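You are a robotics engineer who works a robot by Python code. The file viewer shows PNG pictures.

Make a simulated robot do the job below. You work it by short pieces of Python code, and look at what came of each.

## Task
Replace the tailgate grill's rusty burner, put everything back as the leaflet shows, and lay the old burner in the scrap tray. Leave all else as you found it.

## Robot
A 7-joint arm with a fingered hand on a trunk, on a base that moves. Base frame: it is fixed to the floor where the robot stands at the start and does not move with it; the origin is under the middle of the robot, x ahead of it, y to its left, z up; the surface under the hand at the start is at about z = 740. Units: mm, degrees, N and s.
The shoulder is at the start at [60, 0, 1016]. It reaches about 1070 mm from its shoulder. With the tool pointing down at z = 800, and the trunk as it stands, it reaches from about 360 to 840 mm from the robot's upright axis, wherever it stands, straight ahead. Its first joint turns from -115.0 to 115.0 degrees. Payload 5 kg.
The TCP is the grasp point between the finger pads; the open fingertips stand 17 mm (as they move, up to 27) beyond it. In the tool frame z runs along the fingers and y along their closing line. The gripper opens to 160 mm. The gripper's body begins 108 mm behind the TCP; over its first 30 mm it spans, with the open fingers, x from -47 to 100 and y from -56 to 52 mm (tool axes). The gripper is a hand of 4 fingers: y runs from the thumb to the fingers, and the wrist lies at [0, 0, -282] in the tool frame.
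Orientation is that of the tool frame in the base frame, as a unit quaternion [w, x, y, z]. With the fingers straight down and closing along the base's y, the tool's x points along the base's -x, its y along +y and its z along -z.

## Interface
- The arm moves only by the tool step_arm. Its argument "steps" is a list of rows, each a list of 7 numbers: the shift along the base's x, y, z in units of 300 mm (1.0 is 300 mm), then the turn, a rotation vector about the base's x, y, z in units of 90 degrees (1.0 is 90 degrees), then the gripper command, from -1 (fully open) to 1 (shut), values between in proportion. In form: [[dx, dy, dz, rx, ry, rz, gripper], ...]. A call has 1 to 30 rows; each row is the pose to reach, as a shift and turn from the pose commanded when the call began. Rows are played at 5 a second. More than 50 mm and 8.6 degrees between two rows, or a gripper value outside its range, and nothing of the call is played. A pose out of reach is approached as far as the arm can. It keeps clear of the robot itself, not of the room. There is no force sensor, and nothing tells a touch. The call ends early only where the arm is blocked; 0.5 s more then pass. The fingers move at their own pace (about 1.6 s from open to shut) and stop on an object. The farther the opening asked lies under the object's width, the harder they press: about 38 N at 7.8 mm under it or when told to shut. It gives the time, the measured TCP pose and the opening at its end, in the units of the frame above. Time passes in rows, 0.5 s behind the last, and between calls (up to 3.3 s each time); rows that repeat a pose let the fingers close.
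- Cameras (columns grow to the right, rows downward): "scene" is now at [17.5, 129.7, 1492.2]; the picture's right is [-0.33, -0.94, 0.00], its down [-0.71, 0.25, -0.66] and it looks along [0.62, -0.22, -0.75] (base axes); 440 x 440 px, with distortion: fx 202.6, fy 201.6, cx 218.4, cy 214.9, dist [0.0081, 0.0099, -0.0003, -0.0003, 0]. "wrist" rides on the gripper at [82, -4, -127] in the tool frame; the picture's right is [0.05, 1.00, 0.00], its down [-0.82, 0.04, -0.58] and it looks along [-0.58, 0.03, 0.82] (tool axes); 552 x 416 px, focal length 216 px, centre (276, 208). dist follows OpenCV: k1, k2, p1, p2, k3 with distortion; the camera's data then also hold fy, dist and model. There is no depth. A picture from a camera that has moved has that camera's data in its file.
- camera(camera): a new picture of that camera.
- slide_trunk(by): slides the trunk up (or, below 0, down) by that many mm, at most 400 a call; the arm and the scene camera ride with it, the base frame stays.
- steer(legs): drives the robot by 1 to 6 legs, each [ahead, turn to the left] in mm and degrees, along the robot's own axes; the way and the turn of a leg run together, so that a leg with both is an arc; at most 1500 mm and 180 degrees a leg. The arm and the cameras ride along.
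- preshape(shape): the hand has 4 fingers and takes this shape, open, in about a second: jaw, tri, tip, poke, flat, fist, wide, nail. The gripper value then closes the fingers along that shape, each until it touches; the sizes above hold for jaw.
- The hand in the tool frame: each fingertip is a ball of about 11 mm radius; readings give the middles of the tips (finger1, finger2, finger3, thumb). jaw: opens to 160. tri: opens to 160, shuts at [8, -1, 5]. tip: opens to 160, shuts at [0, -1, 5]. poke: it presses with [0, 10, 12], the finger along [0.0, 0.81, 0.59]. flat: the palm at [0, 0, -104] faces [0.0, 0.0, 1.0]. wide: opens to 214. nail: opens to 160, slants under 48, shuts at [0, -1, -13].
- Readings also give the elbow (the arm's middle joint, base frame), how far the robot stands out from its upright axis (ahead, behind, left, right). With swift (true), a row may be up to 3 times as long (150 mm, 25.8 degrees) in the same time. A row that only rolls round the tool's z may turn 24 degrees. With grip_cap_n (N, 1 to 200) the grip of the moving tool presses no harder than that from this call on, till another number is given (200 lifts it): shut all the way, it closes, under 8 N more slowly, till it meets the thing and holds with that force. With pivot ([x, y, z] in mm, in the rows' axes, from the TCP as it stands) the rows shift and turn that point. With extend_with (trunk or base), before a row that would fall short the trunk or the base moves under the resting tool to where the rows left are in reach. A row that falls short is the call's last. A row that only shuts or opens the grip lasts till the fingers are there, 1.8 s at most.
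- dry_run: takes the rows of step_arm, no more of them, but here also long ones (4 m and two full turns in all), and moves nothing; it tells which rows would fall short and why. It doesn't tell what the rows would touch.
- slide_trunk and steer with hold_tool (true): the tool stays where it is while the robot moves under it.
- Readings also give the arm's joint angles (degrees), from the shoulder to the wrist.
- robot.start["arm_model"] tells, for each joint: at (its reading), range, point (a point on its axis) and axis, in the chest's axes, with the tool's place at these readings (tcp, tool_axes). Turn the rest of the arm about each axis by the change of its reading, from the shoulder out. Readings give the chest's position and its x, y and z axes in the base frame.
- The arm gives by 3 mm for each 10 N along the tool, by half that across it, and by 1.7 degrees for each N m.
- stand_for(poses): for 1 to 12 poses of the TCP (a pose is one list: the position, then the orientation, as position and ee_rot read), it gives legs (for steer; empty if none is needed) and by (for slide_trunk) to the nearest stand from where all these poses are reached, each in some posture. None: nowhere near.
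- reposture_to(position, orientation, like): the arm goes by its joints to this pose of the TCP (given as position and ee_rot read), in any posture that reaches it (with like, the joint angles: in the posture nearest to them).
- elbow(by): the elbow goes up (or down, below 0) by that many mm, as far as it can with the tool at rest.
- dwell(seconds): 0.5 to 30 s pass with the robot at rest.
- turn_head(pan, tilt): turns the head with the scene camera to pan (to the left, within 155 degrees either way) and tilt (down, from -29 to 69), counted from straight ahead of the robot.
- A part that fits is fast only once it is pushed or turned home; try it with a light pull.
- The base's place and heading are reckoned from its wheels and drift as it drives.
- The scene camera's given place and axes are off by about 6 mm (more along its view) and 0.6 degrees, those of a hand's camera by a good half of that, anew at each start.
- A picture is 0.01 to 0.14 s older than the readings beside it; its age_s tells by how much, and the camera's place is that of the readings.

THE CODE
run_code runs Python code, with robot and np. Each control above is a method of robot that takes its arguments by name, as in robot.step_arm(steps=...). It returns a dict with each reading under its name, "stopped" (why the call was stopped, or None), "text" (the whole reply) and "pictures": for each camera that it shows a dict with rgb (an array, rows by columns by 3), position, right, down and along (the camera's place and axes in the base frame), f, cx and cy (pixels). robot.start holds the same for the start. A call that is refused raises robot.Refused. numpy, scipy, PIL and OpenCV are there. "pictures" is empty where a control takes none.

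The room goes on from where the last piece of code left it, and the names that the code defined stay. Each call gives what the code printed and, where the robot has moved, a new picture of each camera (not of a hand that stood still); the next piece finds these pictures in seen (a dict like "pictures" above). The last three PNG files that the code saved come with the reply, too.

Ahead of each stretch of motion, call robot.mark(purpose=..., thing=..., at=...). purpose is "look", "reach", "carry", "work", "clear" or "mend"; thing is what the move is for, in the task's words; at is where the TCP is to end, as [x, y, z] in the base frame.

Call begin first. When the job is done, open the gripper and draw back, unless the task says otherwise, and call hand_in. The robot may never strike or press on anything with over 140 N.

Request:
begin()

```text
The code runs in /workdir/runs/start0.
t: 0.0
position: [528.6, -9.6, 1032.8]
ee_rot: [0.0, 0.0, 1.0, 0.0]
gripper_width: 160.0
shape: jaw
fingertips: [[29.5, 90.2, 6.6], [0.5, 90.3, 7.9], [-30.2, 89.9, 7.0], [1.0, -92.7, 3.9]]
joint angles: [-0.1, 6.3, -1.3, 101.3, -24.8, 85.9, -116.2]
elbow: [141.0, -1.1, 1396.1]
trunk travel left (down, up): [-625.0, 365.0]
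robot x, y, heading: [0.4, 1.5, 0.4]
stands out: [590.0, 302.0, 345.0, 345.0]
chest position: [-0.2, 1.0, 1016.4]
chest axes: [[1.0, 0.0, 0.0], [0.0, 1.0, 0.0], [0.0, 0.0, 1.0]]
head pan, tilt: [-19.1, 48.8]
at 0 s; pictures: scene, wrist
```

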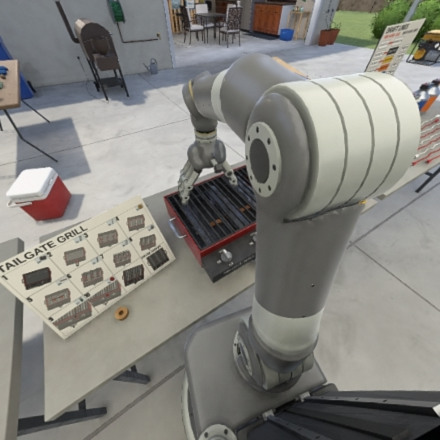

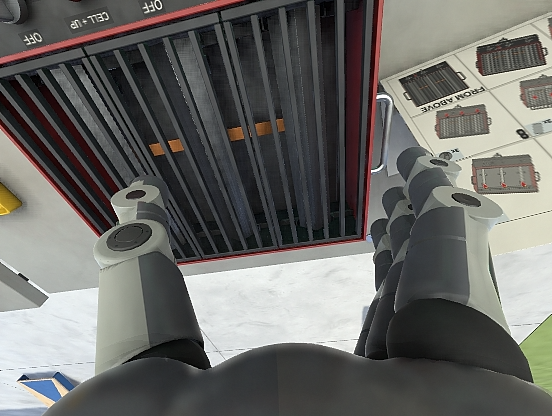

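```python
from PIL import Image
import numpy as np
s=robot.start
for k,v in s.items():
    if k!='pictures': print(k,':',v)
for c,p in s['pictures'].items():
    print(c,{k:(v if k!='rgb' else v.shape) for k,v in p.items()})
def sv(p,name,k=2,box=None):
    im=Image.fromarray(p['rgb'] if isinstance(p,dict) else p)
    if box: im=im.crop(box)
    im=im.resize((int(im.width*k),int(im.height*k)),Image.LANCZOS); im.save(name)
sv(s['pictures']['scene'],'a.png',5,(0,180,200,360))
sv(s['pictures']['wrist'],'b.png',2.5)
sv(s['pictures']['scene'],'c.png',2.5)
```

```text
stopped : None
text : t: 0.0
position: [528.6, -9.6, 1032.8]
ee_rot: [0.0, 0.0, 1.0, 0.0]
gripper_width: 160.0
shape: jaw
fingertips: [[29.5, 90.2, 6.6], [0.5, 90.3, 7.9], [-30.2, 89.9, 7.0], [1.0, -92.7, 3.9]]
joint angles: [-0.1, 6.3, -1.3, 101.3, -24.8, 85.9, -116.2]
elbow: [141.0, -1.1, 1396.1]
trunk travel left (down, up): [-625.0, 365.0]
robot x, y, heading: [0.4, 1.5, 0.4]
stands out: [590.0, 302.0, 345.0, 345.0]
chest position: [-0.2, 1.0, 1016.4]
chest axes: [[1.0, 0.0, 0.0], [0.0, 1.0, 0.0], [0.0, 0.0, 1.0]]
head pan, tilt: [-19.1, 48.8]
t : 0.0
position : [528.6, -9.6, 1032.8]
ee_rot : [0.0, 0.0, 1.0, 0.0]
gripper_width : 160.0
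shape : jaw
fingertips : [[29.5, 90.2, 6.6], [0.5, 90.3, 7.9], [-30.2, 89.9, 7.0], [1.0, -92.7, 3.9]]
joint angles : [-0.1, 6.3, -1.3, 101.3, -24.8, 85.9, -116.2]
elbow : [141.0, -1.1, 1396.1]
trunk travel left (down, up) : [-625.0, 365.0]
robot x, y, heading : [0.4, 1.5, 0.4]
stands out : [590.0, 302.0, 345.0, 345.0]
chest position : [-0.2, 1.0, 1016.4]
chest axes : [[1.0, 0.0, 0.0], [0.0, 1.0, 0.0], [0.0, 0.0, 1.0]]
head pan, tilt : [-19.1, 48.8]
arm_model : {'at': [-0.11, 6.33, -1.32, 101.34, -24.82, 85.91, -116.22], 'range': [[-112.0, 112.0], [-18.0, 155.0], [-147.0, 147.0], [2.0, 147.0], [-164.0, 164.0], [-164.0, 164.0], [-172.0, 172.0]], 'point': [[60.0, 0.0, -99.9], [60.0, -0.1, 0.1], [72.8, 0.0, 115.4], [141.9, -0.8, 380.2], [273.8, -3.6, 379.7], [528.4, -9.2, 298.6], [528.4, -9.2, 228.6]], 'axis': [[0.0, 0.0, -1.0], [-0.002, 1.0, 0.0], [0.1103, 0.0002, 0.9939], [0.021, 0.9998, -0.0025], [0.9526, -0.0208, -0.3035], [0.3826, 0.7768, -0.5002], [0.0001, -0.0001, -1.0]], 'slides': [False, False, False, False, False, False, False], 'tcp': [528.4, -9.2, 16.9], 'tool_axes': [[-1.0, 0.0, -0.0001], [0.0, 1.0, -0.0001], [0.0001, -0.0001, -1.0]]}
scene {'position': array([  17.5,  129.7, 1492.2]), 'right': array([-3.276e-01, -9.448e-01,  1.000e-04]), 'down': array([-0.7109,  0.2465, -0.6587]), 'along': array([ 0.6223, -0.2159, -0.7524]), 'f': 202.6, 'cx': 218.4, 'cy': 214.9, 'fy': 201.6, 'dist': array([ 0.0081,  0.0099, -0.0003, -0.0003,  0.    ]), 'model': 'radial', 'age_s': 0.064, 'rgb': (440, 440, 3)}
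wrist {'position': array([ 448.6,  -13.6, 1158.6]), 'right': array([-5.100e-02,  9.987e-01, -5.000e-04]), 'down': array([0.8146, 0.0418, 0.5786]), 'along': array([ 0.5778,  0.0291, -0.8157]), 'f': 215.5, 'cx': 276.0, 'cy': 208.0, 'age_s': 0.083, 'rgb': (416, 552, 3)}
at 0 s; pictures: a.png, b.png, c.png
```

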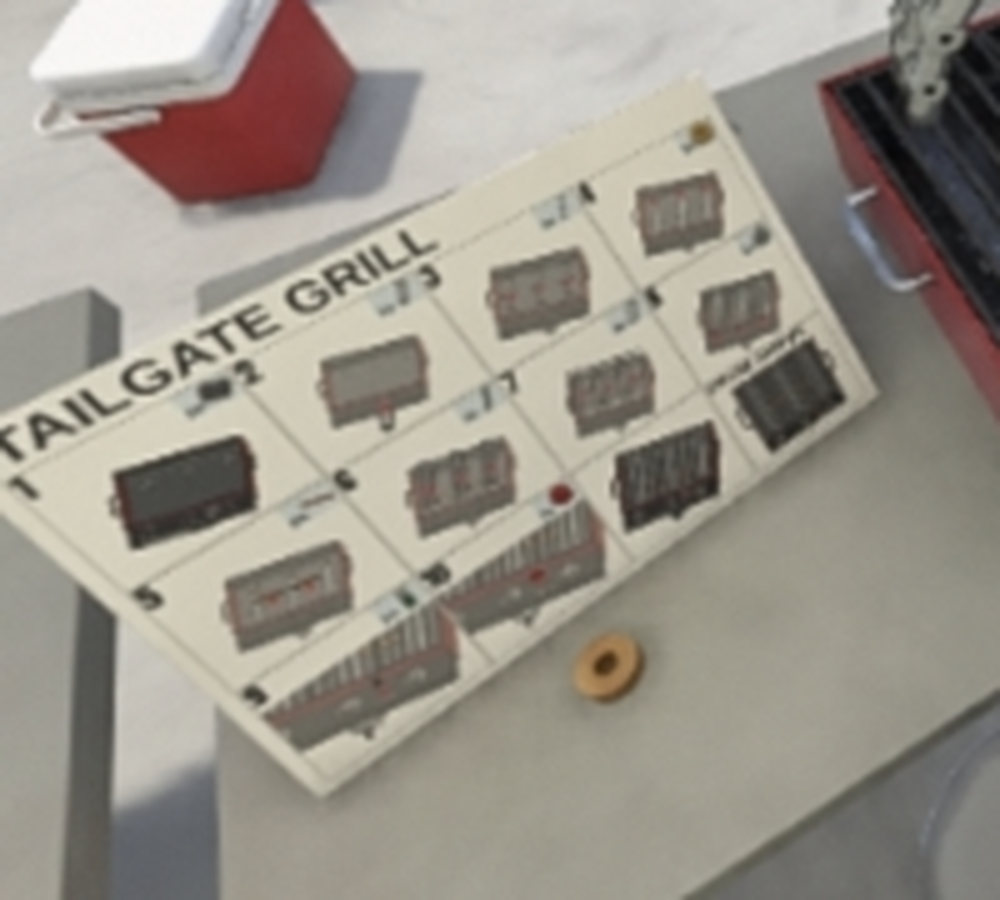

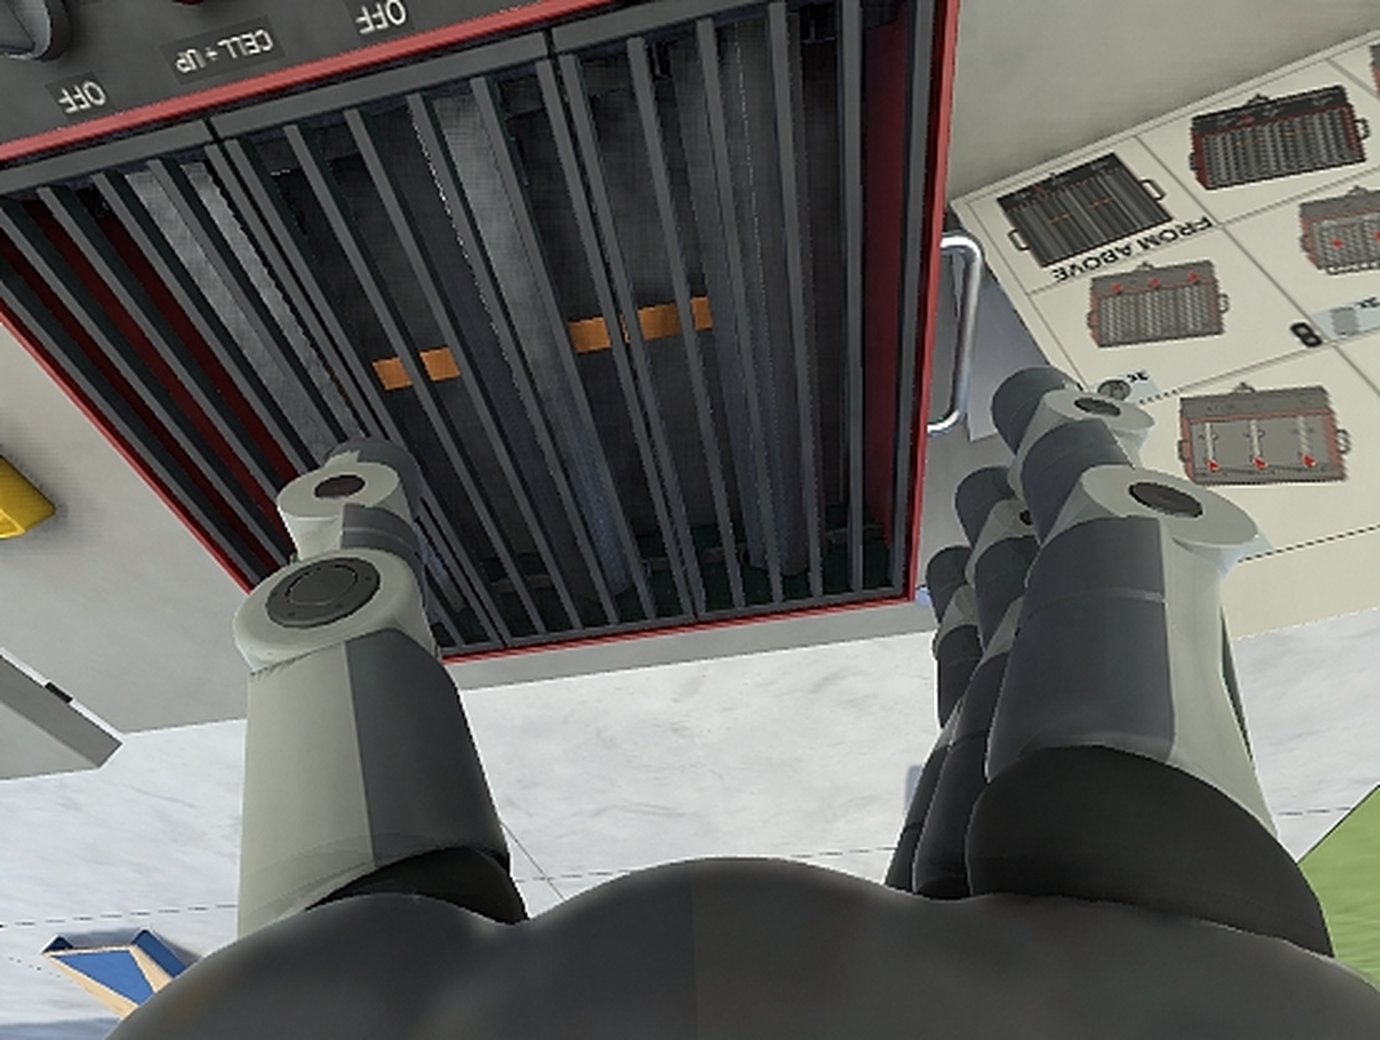

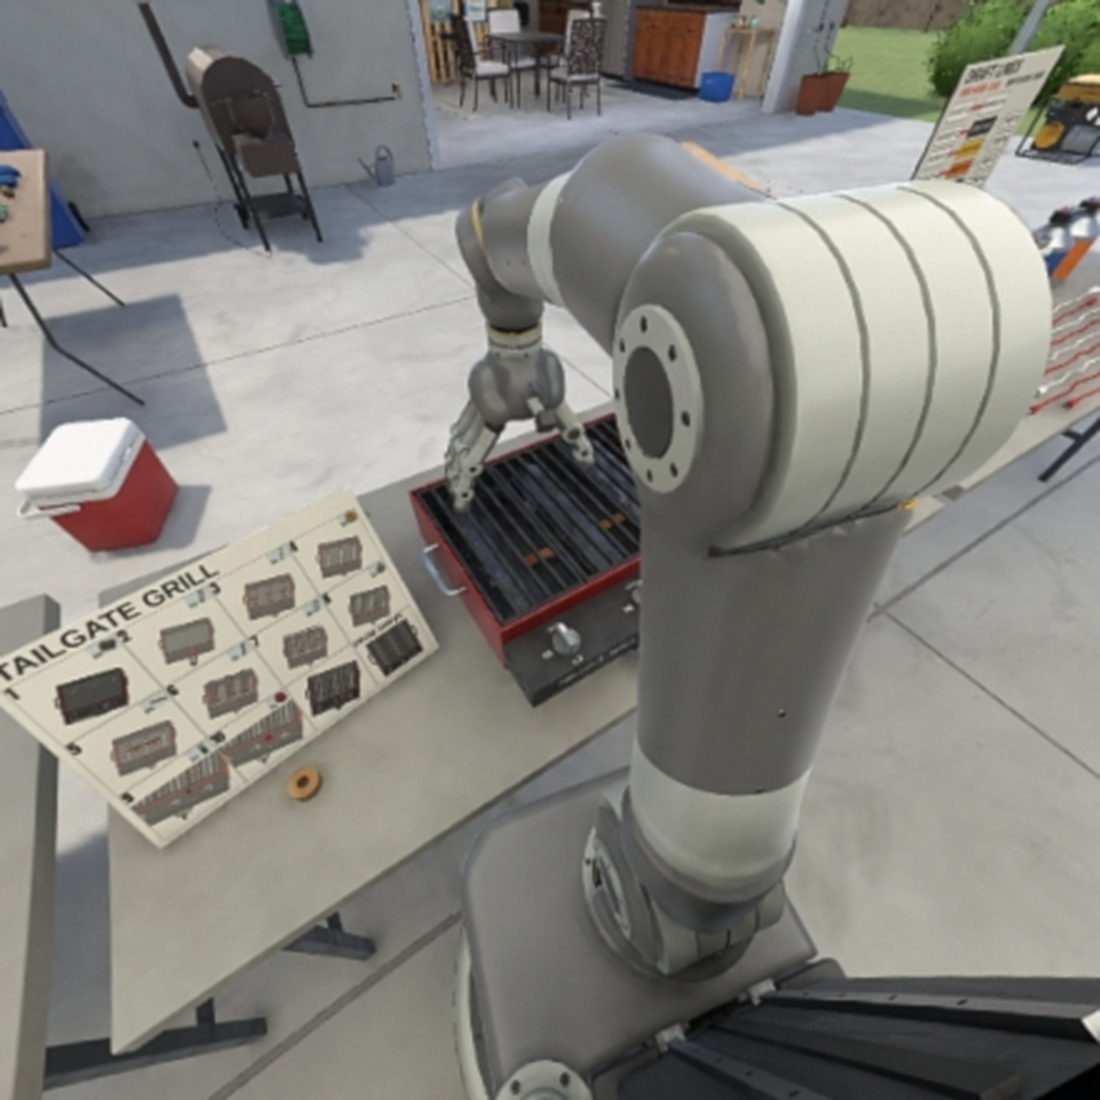

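```python
import cv2, pickle
from scipy.spatial.transform import Rotation as Rot
P={}
P['s0']=s['pictures']['scene'];P['w0']=s['pictures']['wrist']
robot.mark(purpose='look',thing='table with new burner and scrap tray',at=s['position'])
r=robot.turn_head(pan=-55,tilt=42)
print(r['text'])
P['s1']=r['pictures']['scene']
sv(P['s1'],'a.png',2.5)
```

```text
t: 1.4
position: [528.6, -9.6, 1032.8]
ee_rot: [0.0, 0.0, 1.0, 0.0]
gripper_width: 160.0
shape: jaw
fingertips: [[29.5, 90.2, 6.6], [0.5, 90.3, 7.9], [-30.2, 89.9, 7.0], [1.0, -92.7, 3.9]]
joint angles: [-0.1, 6.3, -1.3, 101.3, -24.8, 85.9, -116.2]
elbow: [141.0, -1.1, 1396.1]
trunk travel left (down, up): [-625.0, 365.0]
robot x, y, heading: [0.4, 1.5, 0.4]
stands out: [590.0, 302.0, 345.0, 345.0]
chest position: [-0.1, 1.0, 1016.4]
chest axes: [[1.0, 0.0, -0.0001], [0.0, 1.0, -0.0001], [0.0001, 0.0001, 1.0]]
head pan, tilt: [-54.9, 42.1]
Traceback (most recent call last):
  File "code2", line 9, in <module>
    P['s1']=r['pictures']['scene']
            ~~~~~~~~~~~~~^^^^^^^^^
KeyError: 'scene'
at 1 s; pictures: scene, wrist
```

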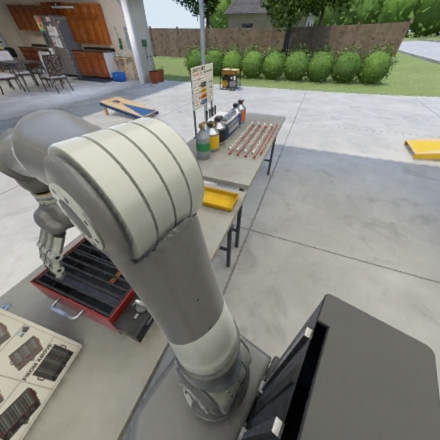

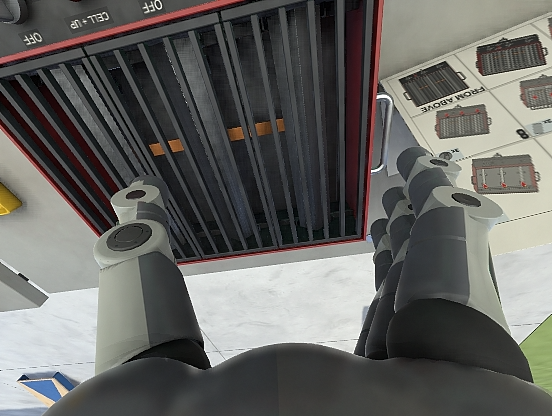

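```python
P['s1']=seen['scene']
def ray(p,u,v):
    fy=p.get('fy',p['f'])
    if 'dist' in p and p['dist'] is not None:
        K=np.array([[p['f'],0,p['cx']],[0,fy,p['cy']],[0,0,1]])
        x,y=cv2.undistortPoints(np.array([[[u,v]]],float),K,np.array(p['dist'],float))[0,0]
    else:
        x,y=(u-p['cx'])/p['f'],(v-p['cy'])/fy
    d=np.array(p['right'])*x+np.array(p['down'])*y+np.array(p['along'])
    return np.array(p['position'],float),d/np.linalg.norm(d)
def onz(p,u,v,z):
    o,d=ray(p,u,v); return o+d*(z-o[2])/d[2]
def proj(p,X):
    X=np.atleast_2d(np.array(X,float))-np.array(p['position'])
    c=np.stack([X@np.array(p['right']),X@np.array(p['down']),X@np.array(p['along'])],1)
    x=c[:,0]/c[:,2];y=c[:,1]/c[:,2]
    if 'dist' in p and p['dist'] is not None:
        k1,k2,p1,p2,k3=p['dist'];r2=x*x+y*y;g=1+k1*r2+k2*r2*r2+k3*r2**3
        x,y=x*g+2*p1*x*y+p2*(r2+2*x*x),y*g+p1*(r2+2*y*y)+2*p2*x*y
    return np.stack([p['cx']+p['f']*x,p['cy']+p.get('fy',p['f'])*y],1)
def tri(*obs):
    A=np.zeros((3,3));b=np.zeros(3);L=[]
    for p,u,v in obs:
        o,d=ray(p,u,v);M=np.eye(3)-np.outer(d,d);A+=M;b+=M@o;L.append((o,M))
    X=np.linalg.solve(A,b)
    return X.round(1),[round(float(np.linalg.norm(M@(X-o))),1) for o,M in L]
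np.set_printoptions(suppress=True,precision=1,linewidth=160)
s0=P['s0'];w0=P['w0'];s1=P['s1']
for n,uv in dict(leafBL=(64.5,339),leafBR=(175.5,259),donut=(121.5,313),tabFL=(45,421),tabF=(200,318),tabBL=(40,237),tabB=(160,191)).items(): print(n,onz(s0,*uv,740))
print('grill back left top',tri((s0,164.5,196.5),(w0,366,239)))
print('leaf BR',tri((s0,175.5,259),(w0,381,80)))
print('orange',tri((s0,215.5,222),(w0,262,129)))
for n,uv in dict(tray1=(238,195),tray2=(232,210),tab=(243,193)).items(): print(n,onz(s1,*uv,750))
print(onz(w0,20,205,760))
sv(s1,'a.png',5,(150,90,310,260))
```

```text
leafBL [302.4 547.4 740. ]
leafBR [467.4 161.5 740. ]
donut [322.3 377.2 740. ]
tabFL [120.9 561.4 740. ]
tabF [217.4 126.5 740. ]
tabBL [775.2 706.9 740. ]
tabB [910.6 159.7 740. ]
grill back left top (array([678.2, 141.1, 904.9]), [2.8, 2.8])
leaf BR (array([472.5, 163.6, 734.7]), [2.5, 2.5])
orange (array([539.7, -34.1, 821.5]), [4.0, 4.0])
tray1 [ 476.4 -820.   750. ]
tray2 [ 430.2 -676.7  750. ]
tab [ 461.6 -856.3  750. ]
[ 752.2 -574.3  760. ]
at 1 s; pictures: a.png
```

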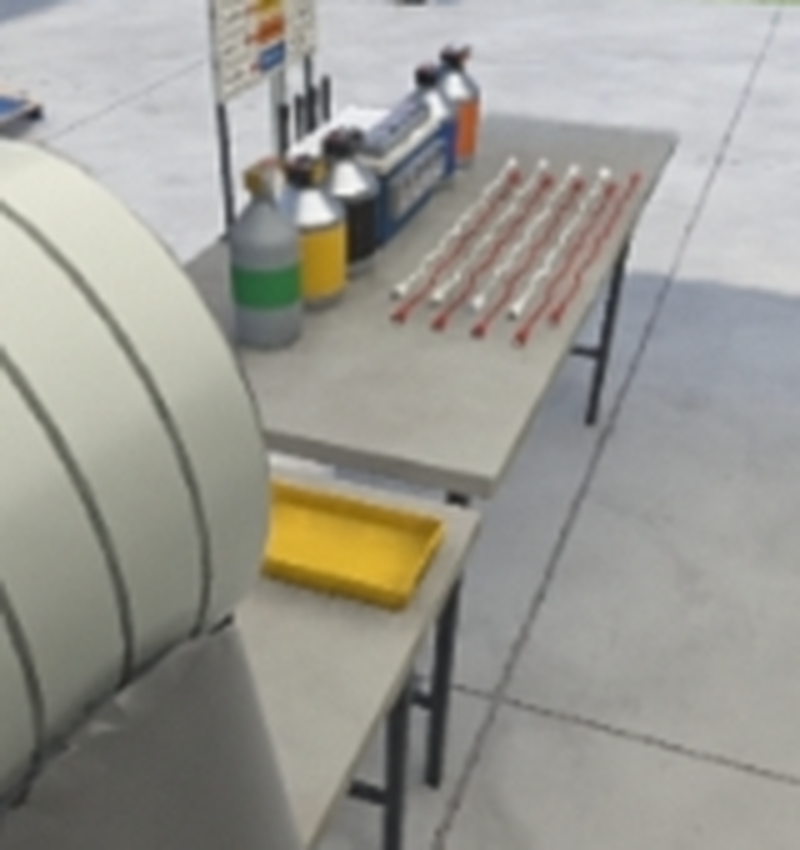

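```python
def onplane(p,u,v,X0,n):
    o,d=ray(p,u,v);n=np.array(n,float); return o+d*((np.array(X0)-o)@n)/(d@n)
BL=np.array([302.4,547.4,740]);BR=np.array([467.4,161.5,740]);e=(BR-BL)/np.linalg.norm(BR-BL)
TR=onplane(s0,139,194,BR,e);print(TR,np.linalg.norm(TR-BR),np.degrees(np.arcsin((TR-BR)[2]/np.linalg.norm(TR-BR))))
print(onplane(s0,0,281,BL,e))
import inspect
print([m for m in dir(robot) if not m.startswith('_')])
for m in ['step_arm','dry_run','camera','steer','stand_for','reposture_to','preshape','slide_trunk']:
    try: print(m,inspect.signature(getattr(robot,m)),getattr(robot,m).__doc__)
    except Exception as ex: print(ex)
```

```text
[ 607.7  221.5 1002. ] 303.2212745014187 59.79225299513169
[422.  598.5 964.9]
['Refused', 'start']
step_arm (**given) None
dry_run (**given) None
camera (**given) None
steer (**given) None
stand_for (**given) None
reposture_to (**given) None
preshape (**given) None
slide_trunk (**given) None
at 1 s; pictures: none, as the robot has not moved
```

```python
from scipy.spatial.transform import Slerp
def q2R(q): return Rot.from_quat([q[1],q[2],q[3],q[0]])
def R2q(R):
    x,y,z,w=R.as_quat();return [float(w),float(x),float(y),float(z)]
R0=q2R([0,0,1,0])
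def ori(yaw=0,pitch=0,roll=0):
    # pitch>0: fingers tilt forward (along yaw heading); roll about heading
    return Rot.from_euler('z',yaw,degrees=True)*Rot.from_euler('x',roll,degrees=True)*Rot.from_euler('y',-pitch,degrees=True)*R0
class S: pass
st=S(); st.p=np.array(s['position'],float); st.R=q2R(s['ee_rot']); st.g=-1.0; st.last=s
def gv(w): return float(np.clip(1-2*w/160.,-1,1))
# camera in tool frame
Rw=q2R(s['ee_rot']);camT=Rw.inv().apply(w0['position']-np.array(s['position']));camA={k:Rw.inv().apply(w0[k]) for k in('right','down','along')}
def wcam(p,R):
    d={k:R.apply(v) for k,v in camA.items()};d['position']=np.array(p)+R.apply(camT);d.update(f=215.5,cx=276,cy=208);return d
def plan(wps,p0=None,R0_=None,g0=None):
    # wps: list of dict(p,R,g,v(mm/row),w(deg/row),n)
    p=st.p.copy() if p0 is None else p0;R=st.R if R0_ is None else R0_;g=st.g if g0 is None else g0;out=[]
    for w in wps:
        p1=np.array(w.get('p',p),float);R1=w.get('R',R);g1=w.get('g',g)
        dr=(R1*R.inv()).as_rotvec()
        n=max(1,int(np.ceil(np.linalg.norm(p1-p)/w.get('v',42)-1e-6)),int(np.ceil(np.degrees(np.linalg.norm(dr))/w.get('w',7.8)-1e-6)),w.get('n',1))
        for i in range(1,n+1):
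            t=i/n;out.append((p+(p1-p)*t,Rot.from_rotvec(dr*t)*R,g1 if w.get('gnow') else g+(g1-g)*t))
        p,R,g=p1,R1,g1
    return out
def torows(pl,p0,Rr):
    return [[*map(float,(p-p0)/300),*map(float,np.degrees((R*Rr.inv()).as_rotvec())/90),float(g)] for p,R,g in pl]
def dry(wps):
    pl=[];p,R,g=st.p,st.R,st.g
    for w in wps:
        p=np.array(w.get('p',p),float);R=w.get('R',R);pl.append((p,R,g))
    return robot.dry_run(steps=torows(pl,st.p,st.R))['text']
def rep(r):
    pm=np.array(r['position']);Rm=q2R(r['ee_rot'])
    print('t',r['t'],'pos',pm,'err',(pm-st.p).round(1),'rot err',np.degrees((Rm*st.R.inv()).as_rotvec()).round(1),'w',r['gripper_width'],'stopped',r['stopped'],'q',r['joint angles'])
def play(pl,**kw):
    while pl:
        ch,pl=pl[:30],pl[30:]
        r=robot.step_arm(steps=torows(ch,st.p,st.R),**kw)
        st.p,st.R,st.g=ch[-1];st.last=r
        if r['stopped']:
            print('STOPPED',r['text']);break
    rep(r);return r
def go(*wps,**kw): return play(plan(wps),**kw)
up=(TR-BR)/np.linalg.norm(TR-BR);nrm=np.cross(e,up);print(nrm*100)
def LP(a,b): return BL+e*a+up*b
yawL=np.degrees(np.arctan2(-nrm[1],-nrm[0]));print(yawL)
for pitch,dist,b in [(30,215,215),(35,200,215),(25,230,260),(40,200,190)]:
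    R=ori(yawL,pitch);c=LP(210,b)+nrm*dist;p=c-R.apply(camT);cm=wcam(p,R)
    print(pitch,'tcp',p,'clear',(p-BL)@nrm,'wrist',p+R.apply([0,0,-282]))
    print(proj(cm,[LP(a,bb) for bb in(10,95,180,265) for a in (10,410)]).round().tolist())
    print(dry([dict(p=p,R=R)]))
```

```text
[-79.5 -34.   50.3]
23.15019124953356
30 tcp [433.5 379.4 965. ] clear 66.07812365792073 wrist [ 303.9  324.  1209.3]
[[495.0, -25.0], [52.0, -59.0], [483.0, 71.0], [57.0, 45.0], [471.0, 161.0], [62.0, 141.0], [460.0, 244.0], [66.0, 229.0]]
every row is in reach
fingertips at the last pose, as now bent (base frame): [[377.0, 454.0, 944.0], [401.0, 464.0, 959.0], [425.0, 474.0, 974.0], [471.0, 296.0, 962.0]]
35 tcp [450.5 386.7 969.3] clear 52.24811258184167 wrist [ 301.8  323.1 1200.3]
[[544.0, -92.0], [3.0, -138.0], [516.0, 33.0], [23.0, 0.0], [493.0, 139.0], [40.0, 115.0], [473.0, 229.0], [54.0, 212.0]]
every row is in reach
fingertips at the last pose, as now bent (base frame): [[396.0, 462.0, 946.0], [419.0, 472.0, 964.0], [441.0, 481.0, 981.0], [489.0, 303.0, 966.0]]
25 tcp [ 436.5  380.7 1000.2] clear 81.04152013445056 wrist [ 326.9  333.8 1255.8]
[[464.0, -17.0], [86.0, -45.0], [460.0, 62.0], [83.0, 38.0], [456.0, 140.0], [80.0, 121.0], [452.0, 218.0], [77.0, 202.0]]
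every row is in reach
fingertips at the last pose, as now bent (base frame): [[379.0, 454.0, 981.0], [404.0, 465.0, 994.0], [429.0, 476.0, 1006.0], [474.0, 297.0, 997.0]]
40 tcp [443.1 383.5 959.9] clear 54.54258258404347 wrist [ 276.4  312.2 1175.9]
[[570.0, -105.0], [-26.0, -158.0], [526.0, 38.0], [11.0, 3.0], [493.0, 147.0], [39.0, 124.0], [466.0, 234.0], [61.0, 219.0]]
every row is in reach
fingertips at the last pose, as now bent (base frame): [[391.0, 459.0, 935.0], [412.0, 469.0, 954.0], [433.0, 478.0, 974.0], [482.0, 300.0, 957.0]]
at 1 s; pictures: scene, wrist
```

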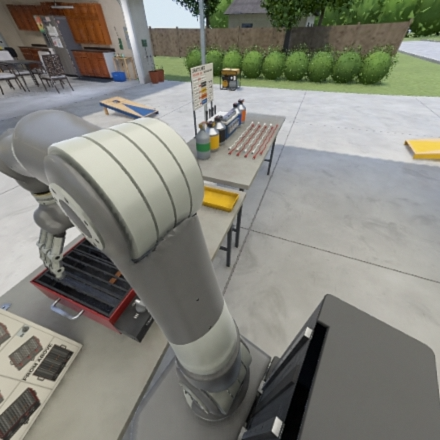

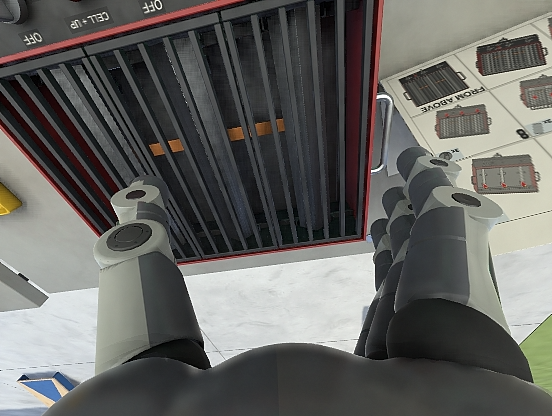

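```python
R=ori(yawL,35);c=LP(220,232)+nrm*210;p=c-R.apply(camT);print(p,(p-BL)@nrm)
robot.mark(purpose='look',thing='leaflet',at=p.tolist())
r=go(dict(p=[455,180,1020],R=ori(12,17)),dict(p=p,R=R))
def pic(c):
    r=robot.camera(camera=c);return r['pictures'][c]
P['w1']=pic('wrist');P['s2']=pic('scene')
sv(P['w1']['rgb'][::-1,::-1].copy(),'a.png',3,(0,130,552,416))
sv(P['s2'],'b.png',2.5)
```

```text
[454.4 377.5 989. ] 62.24811258184169
t 4.5 pos [457.3 378.1 986.4] err [ 2.9  0.6 -2.6] rot err [ 0.  -0.1  0.2] w 160.0 stopped None q [-21.1, 2.0, 31.1, 121.6, -44.7, 34.7, -43.2]
at 5 s; pictures: scene, wrist, a.png, b.png
```

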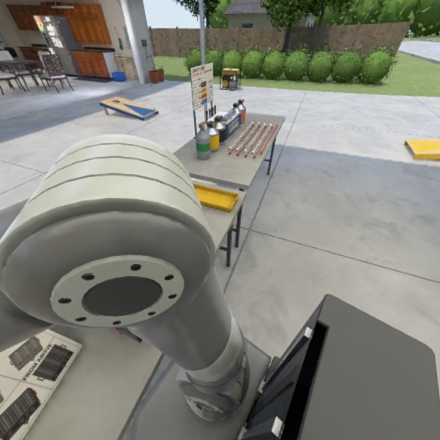

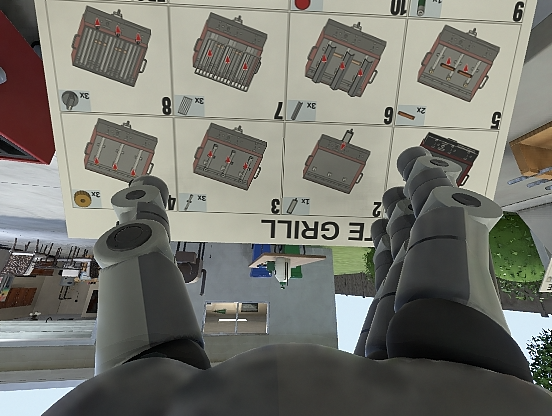

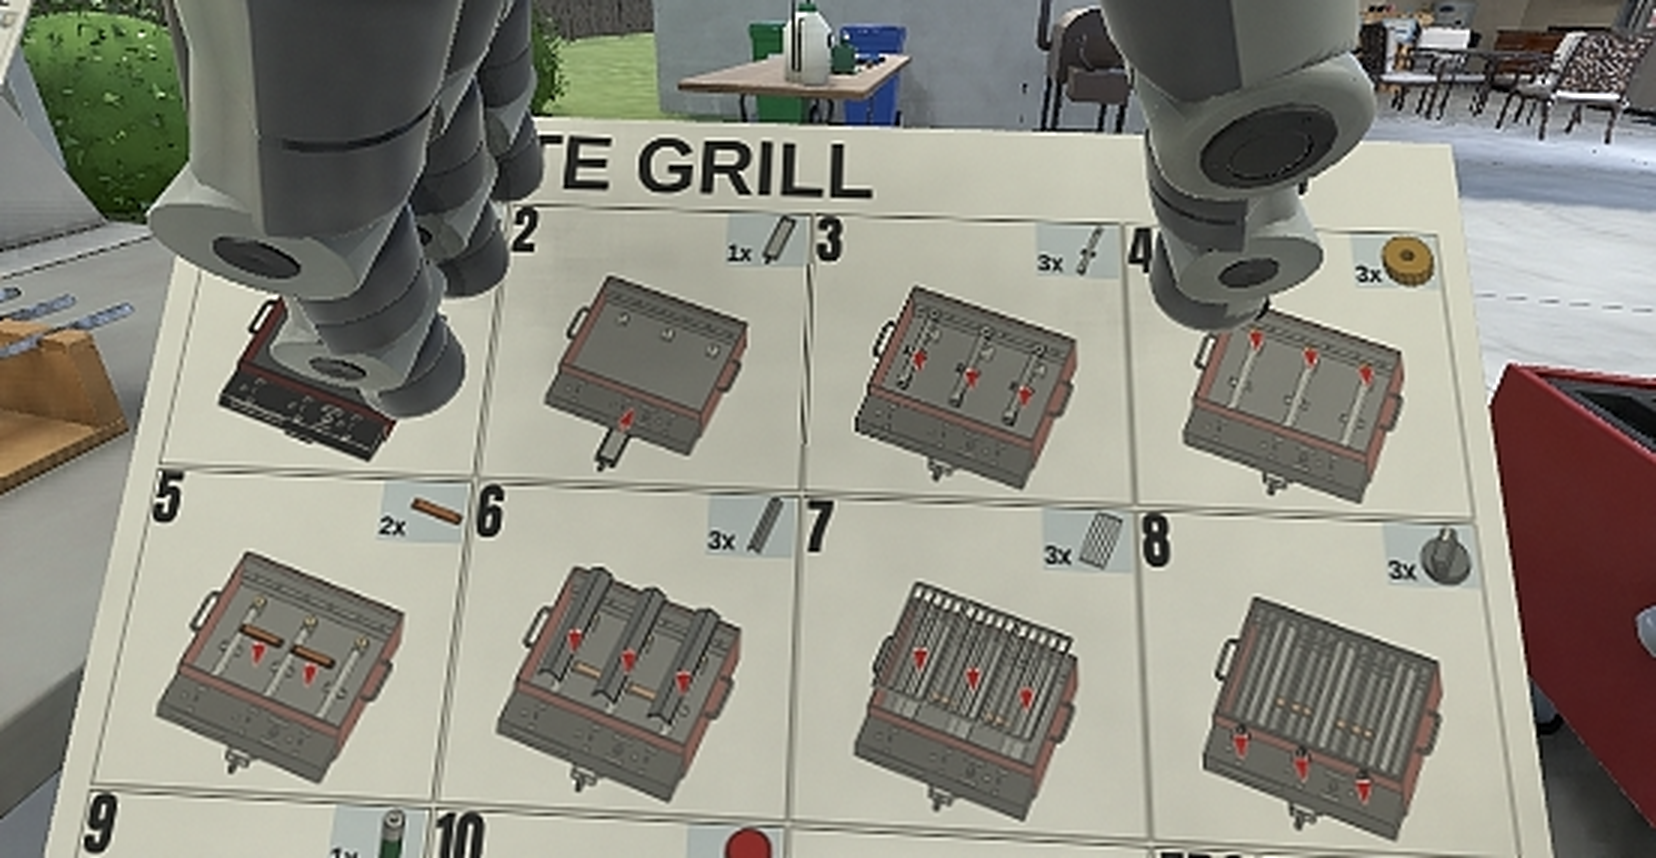

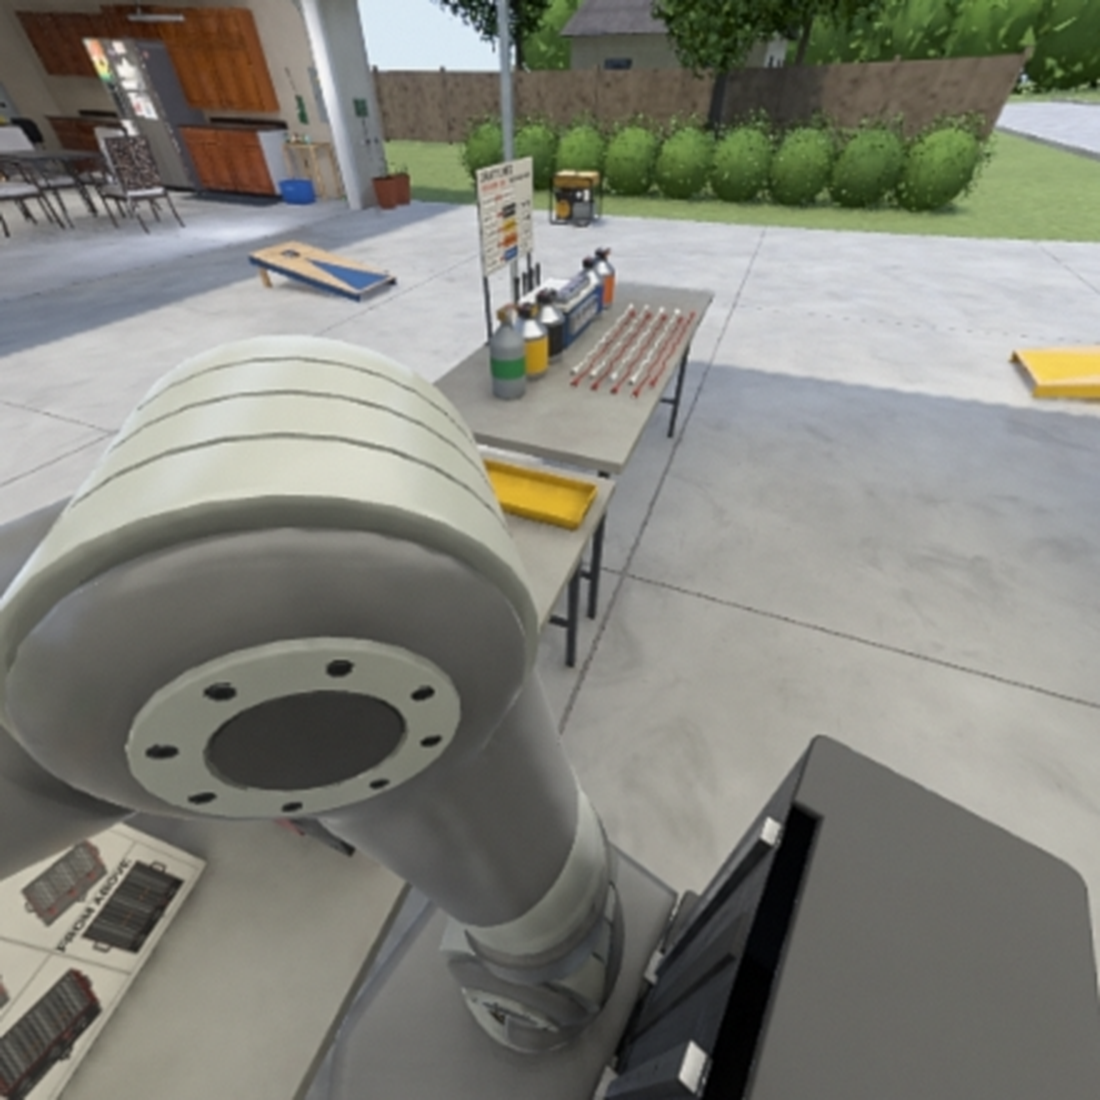

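```python
def avg(c,n=6):
    ps=[pic(c) for _ in range(n)];p=dict(ps[-1]);p['rgb']=np.mean([q['rgb'].astype(float) for q in ps],0).round().astype(np.uint8);return p
P['w1']=avg('wrist')
im=P['w1']['rgb'][::-1,::-1].copy()
sv(im,'a.png',7,(265,195,495,305))
sv(im,'b.png',7,(35,282,270,405))
sv(P['w0']['rgb'][::-1,::-1].copy(),'c.png',7,(0,205,175,385))
```

```text
at 5 s; pictures: a.png, b.png, c.png
```

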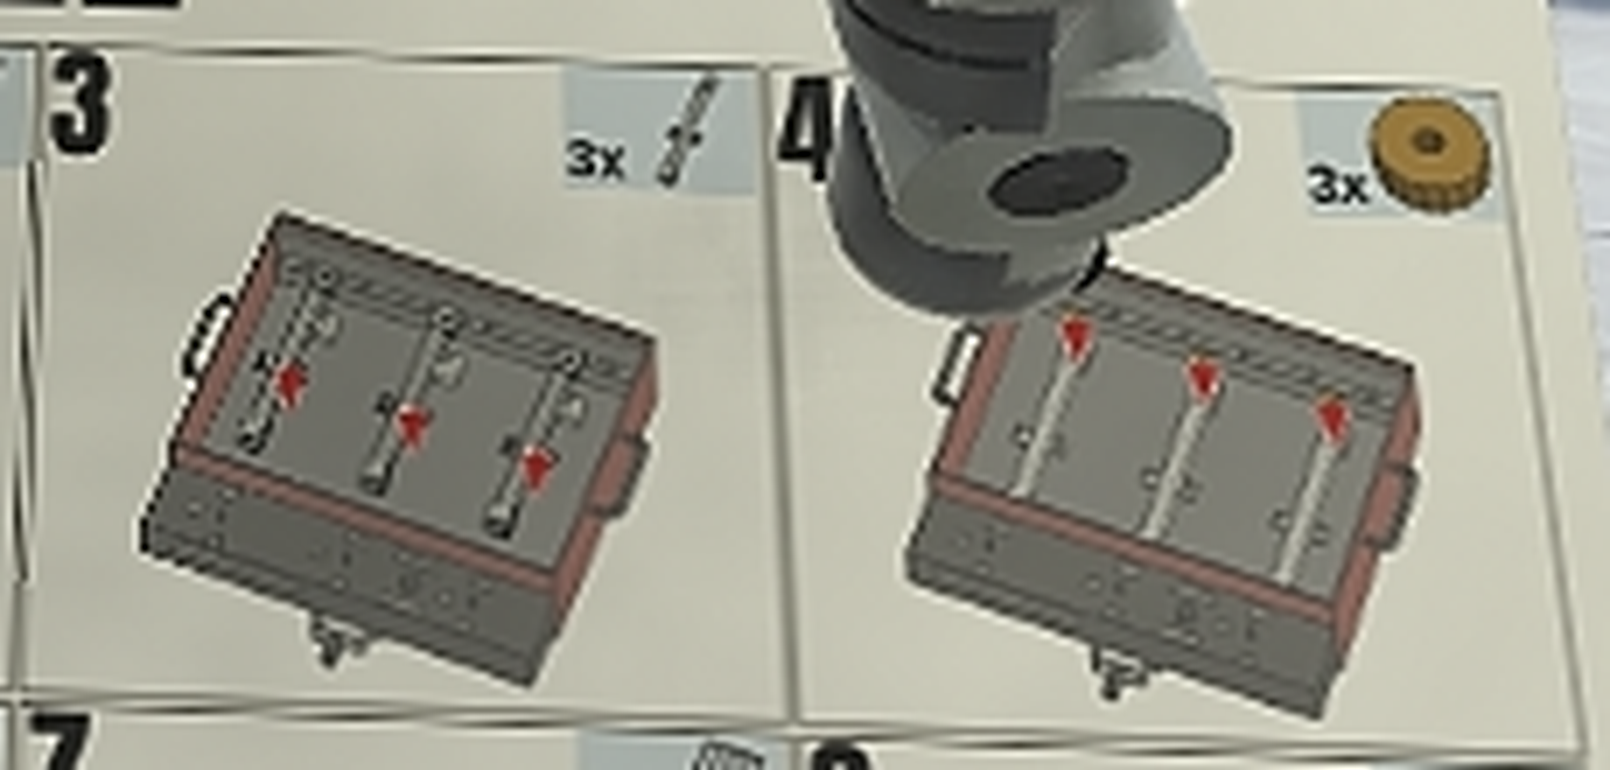

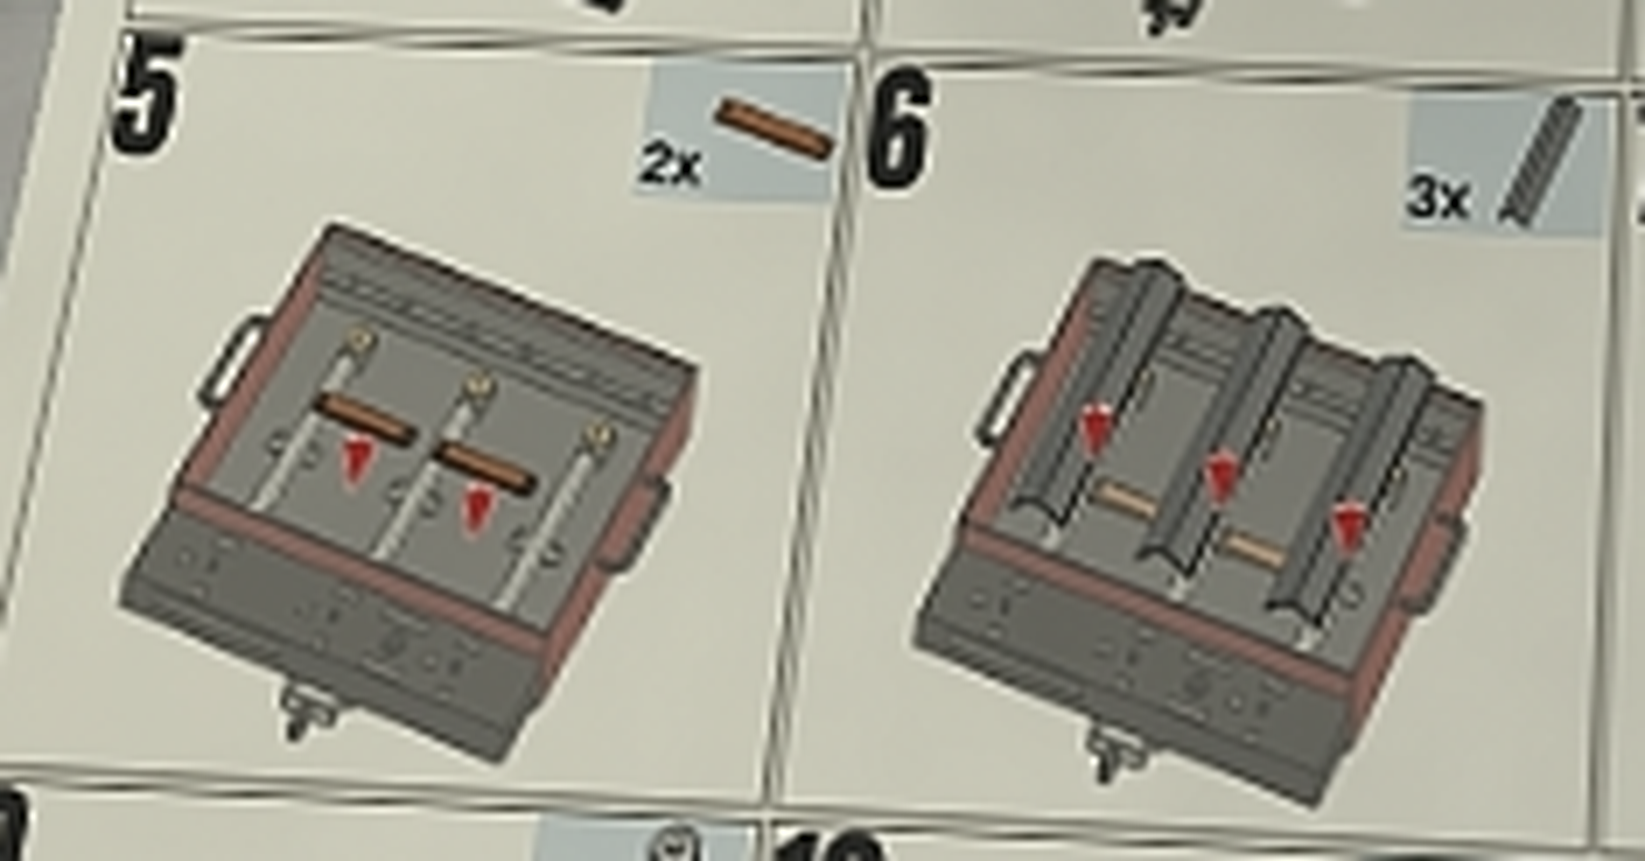

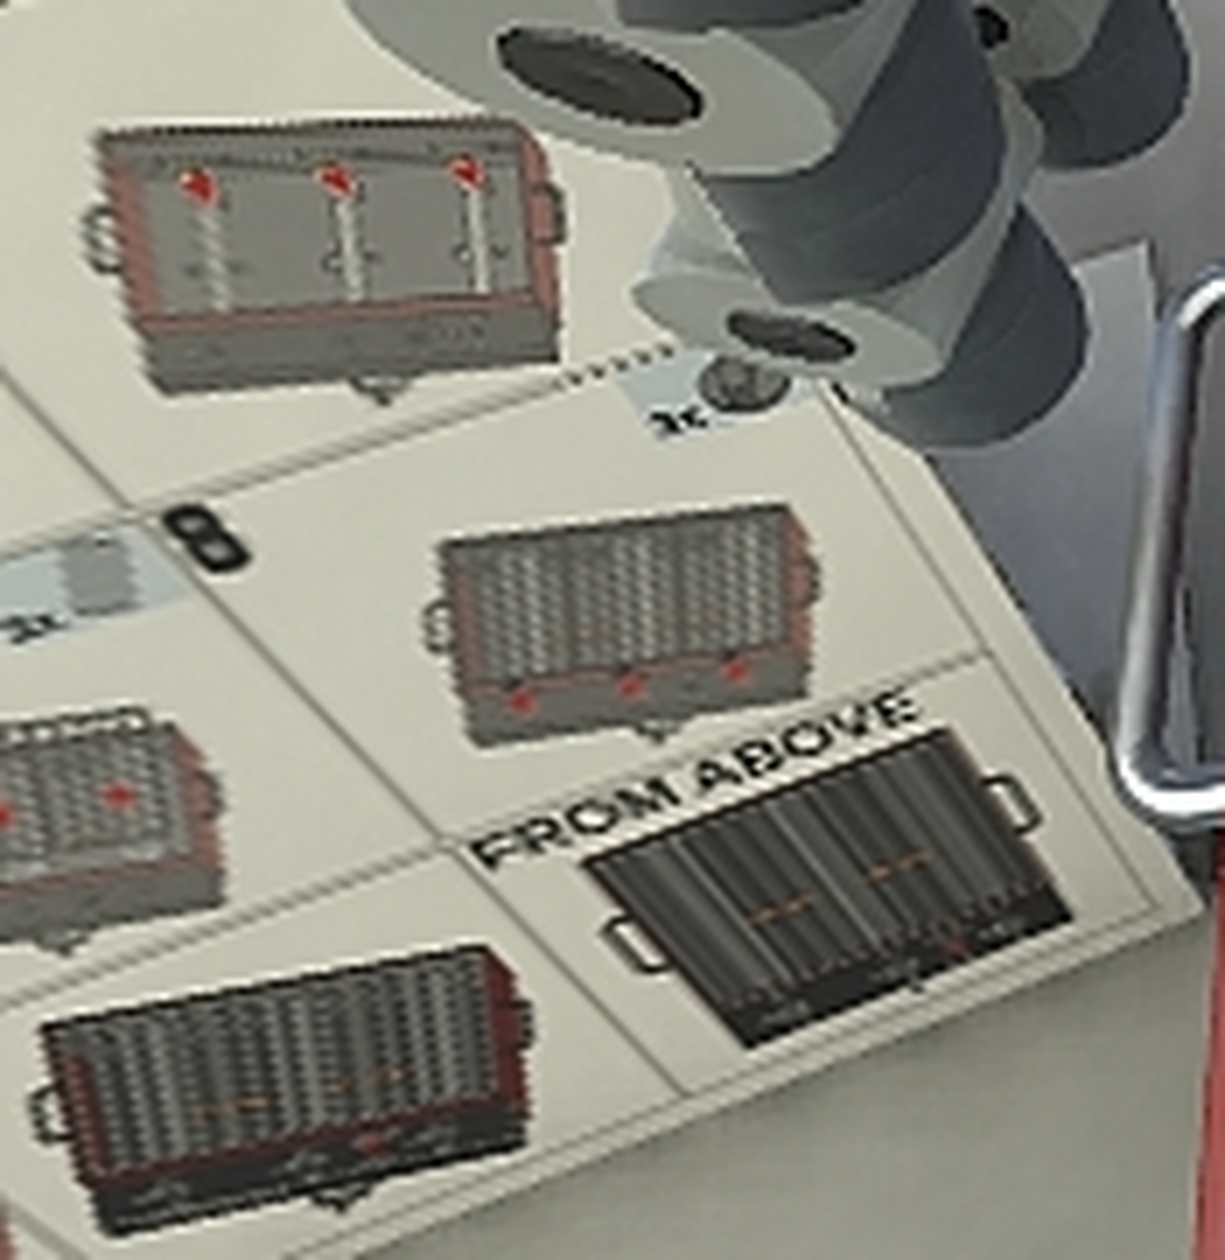

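```python
def gam(a,g=0.55,k=1.0):
    a=a['rgb'] if isinstance(a,dict) else a
    return (np.clip((a/255.*k),0,1)**g*255).astype(np.uint8)
sv(gam(w0,0.6,1.6)[::-1,::-1].copy(),'a.png',4,(160,140,552,416))
sv(gam(s0,0.6,1.3),'b.png',9,(155,160,265,290))
sv(s0,'c.png',20,(105,298,140,330))
```

```text
at 5 s; pictures: a.png, b.png, c.png
```

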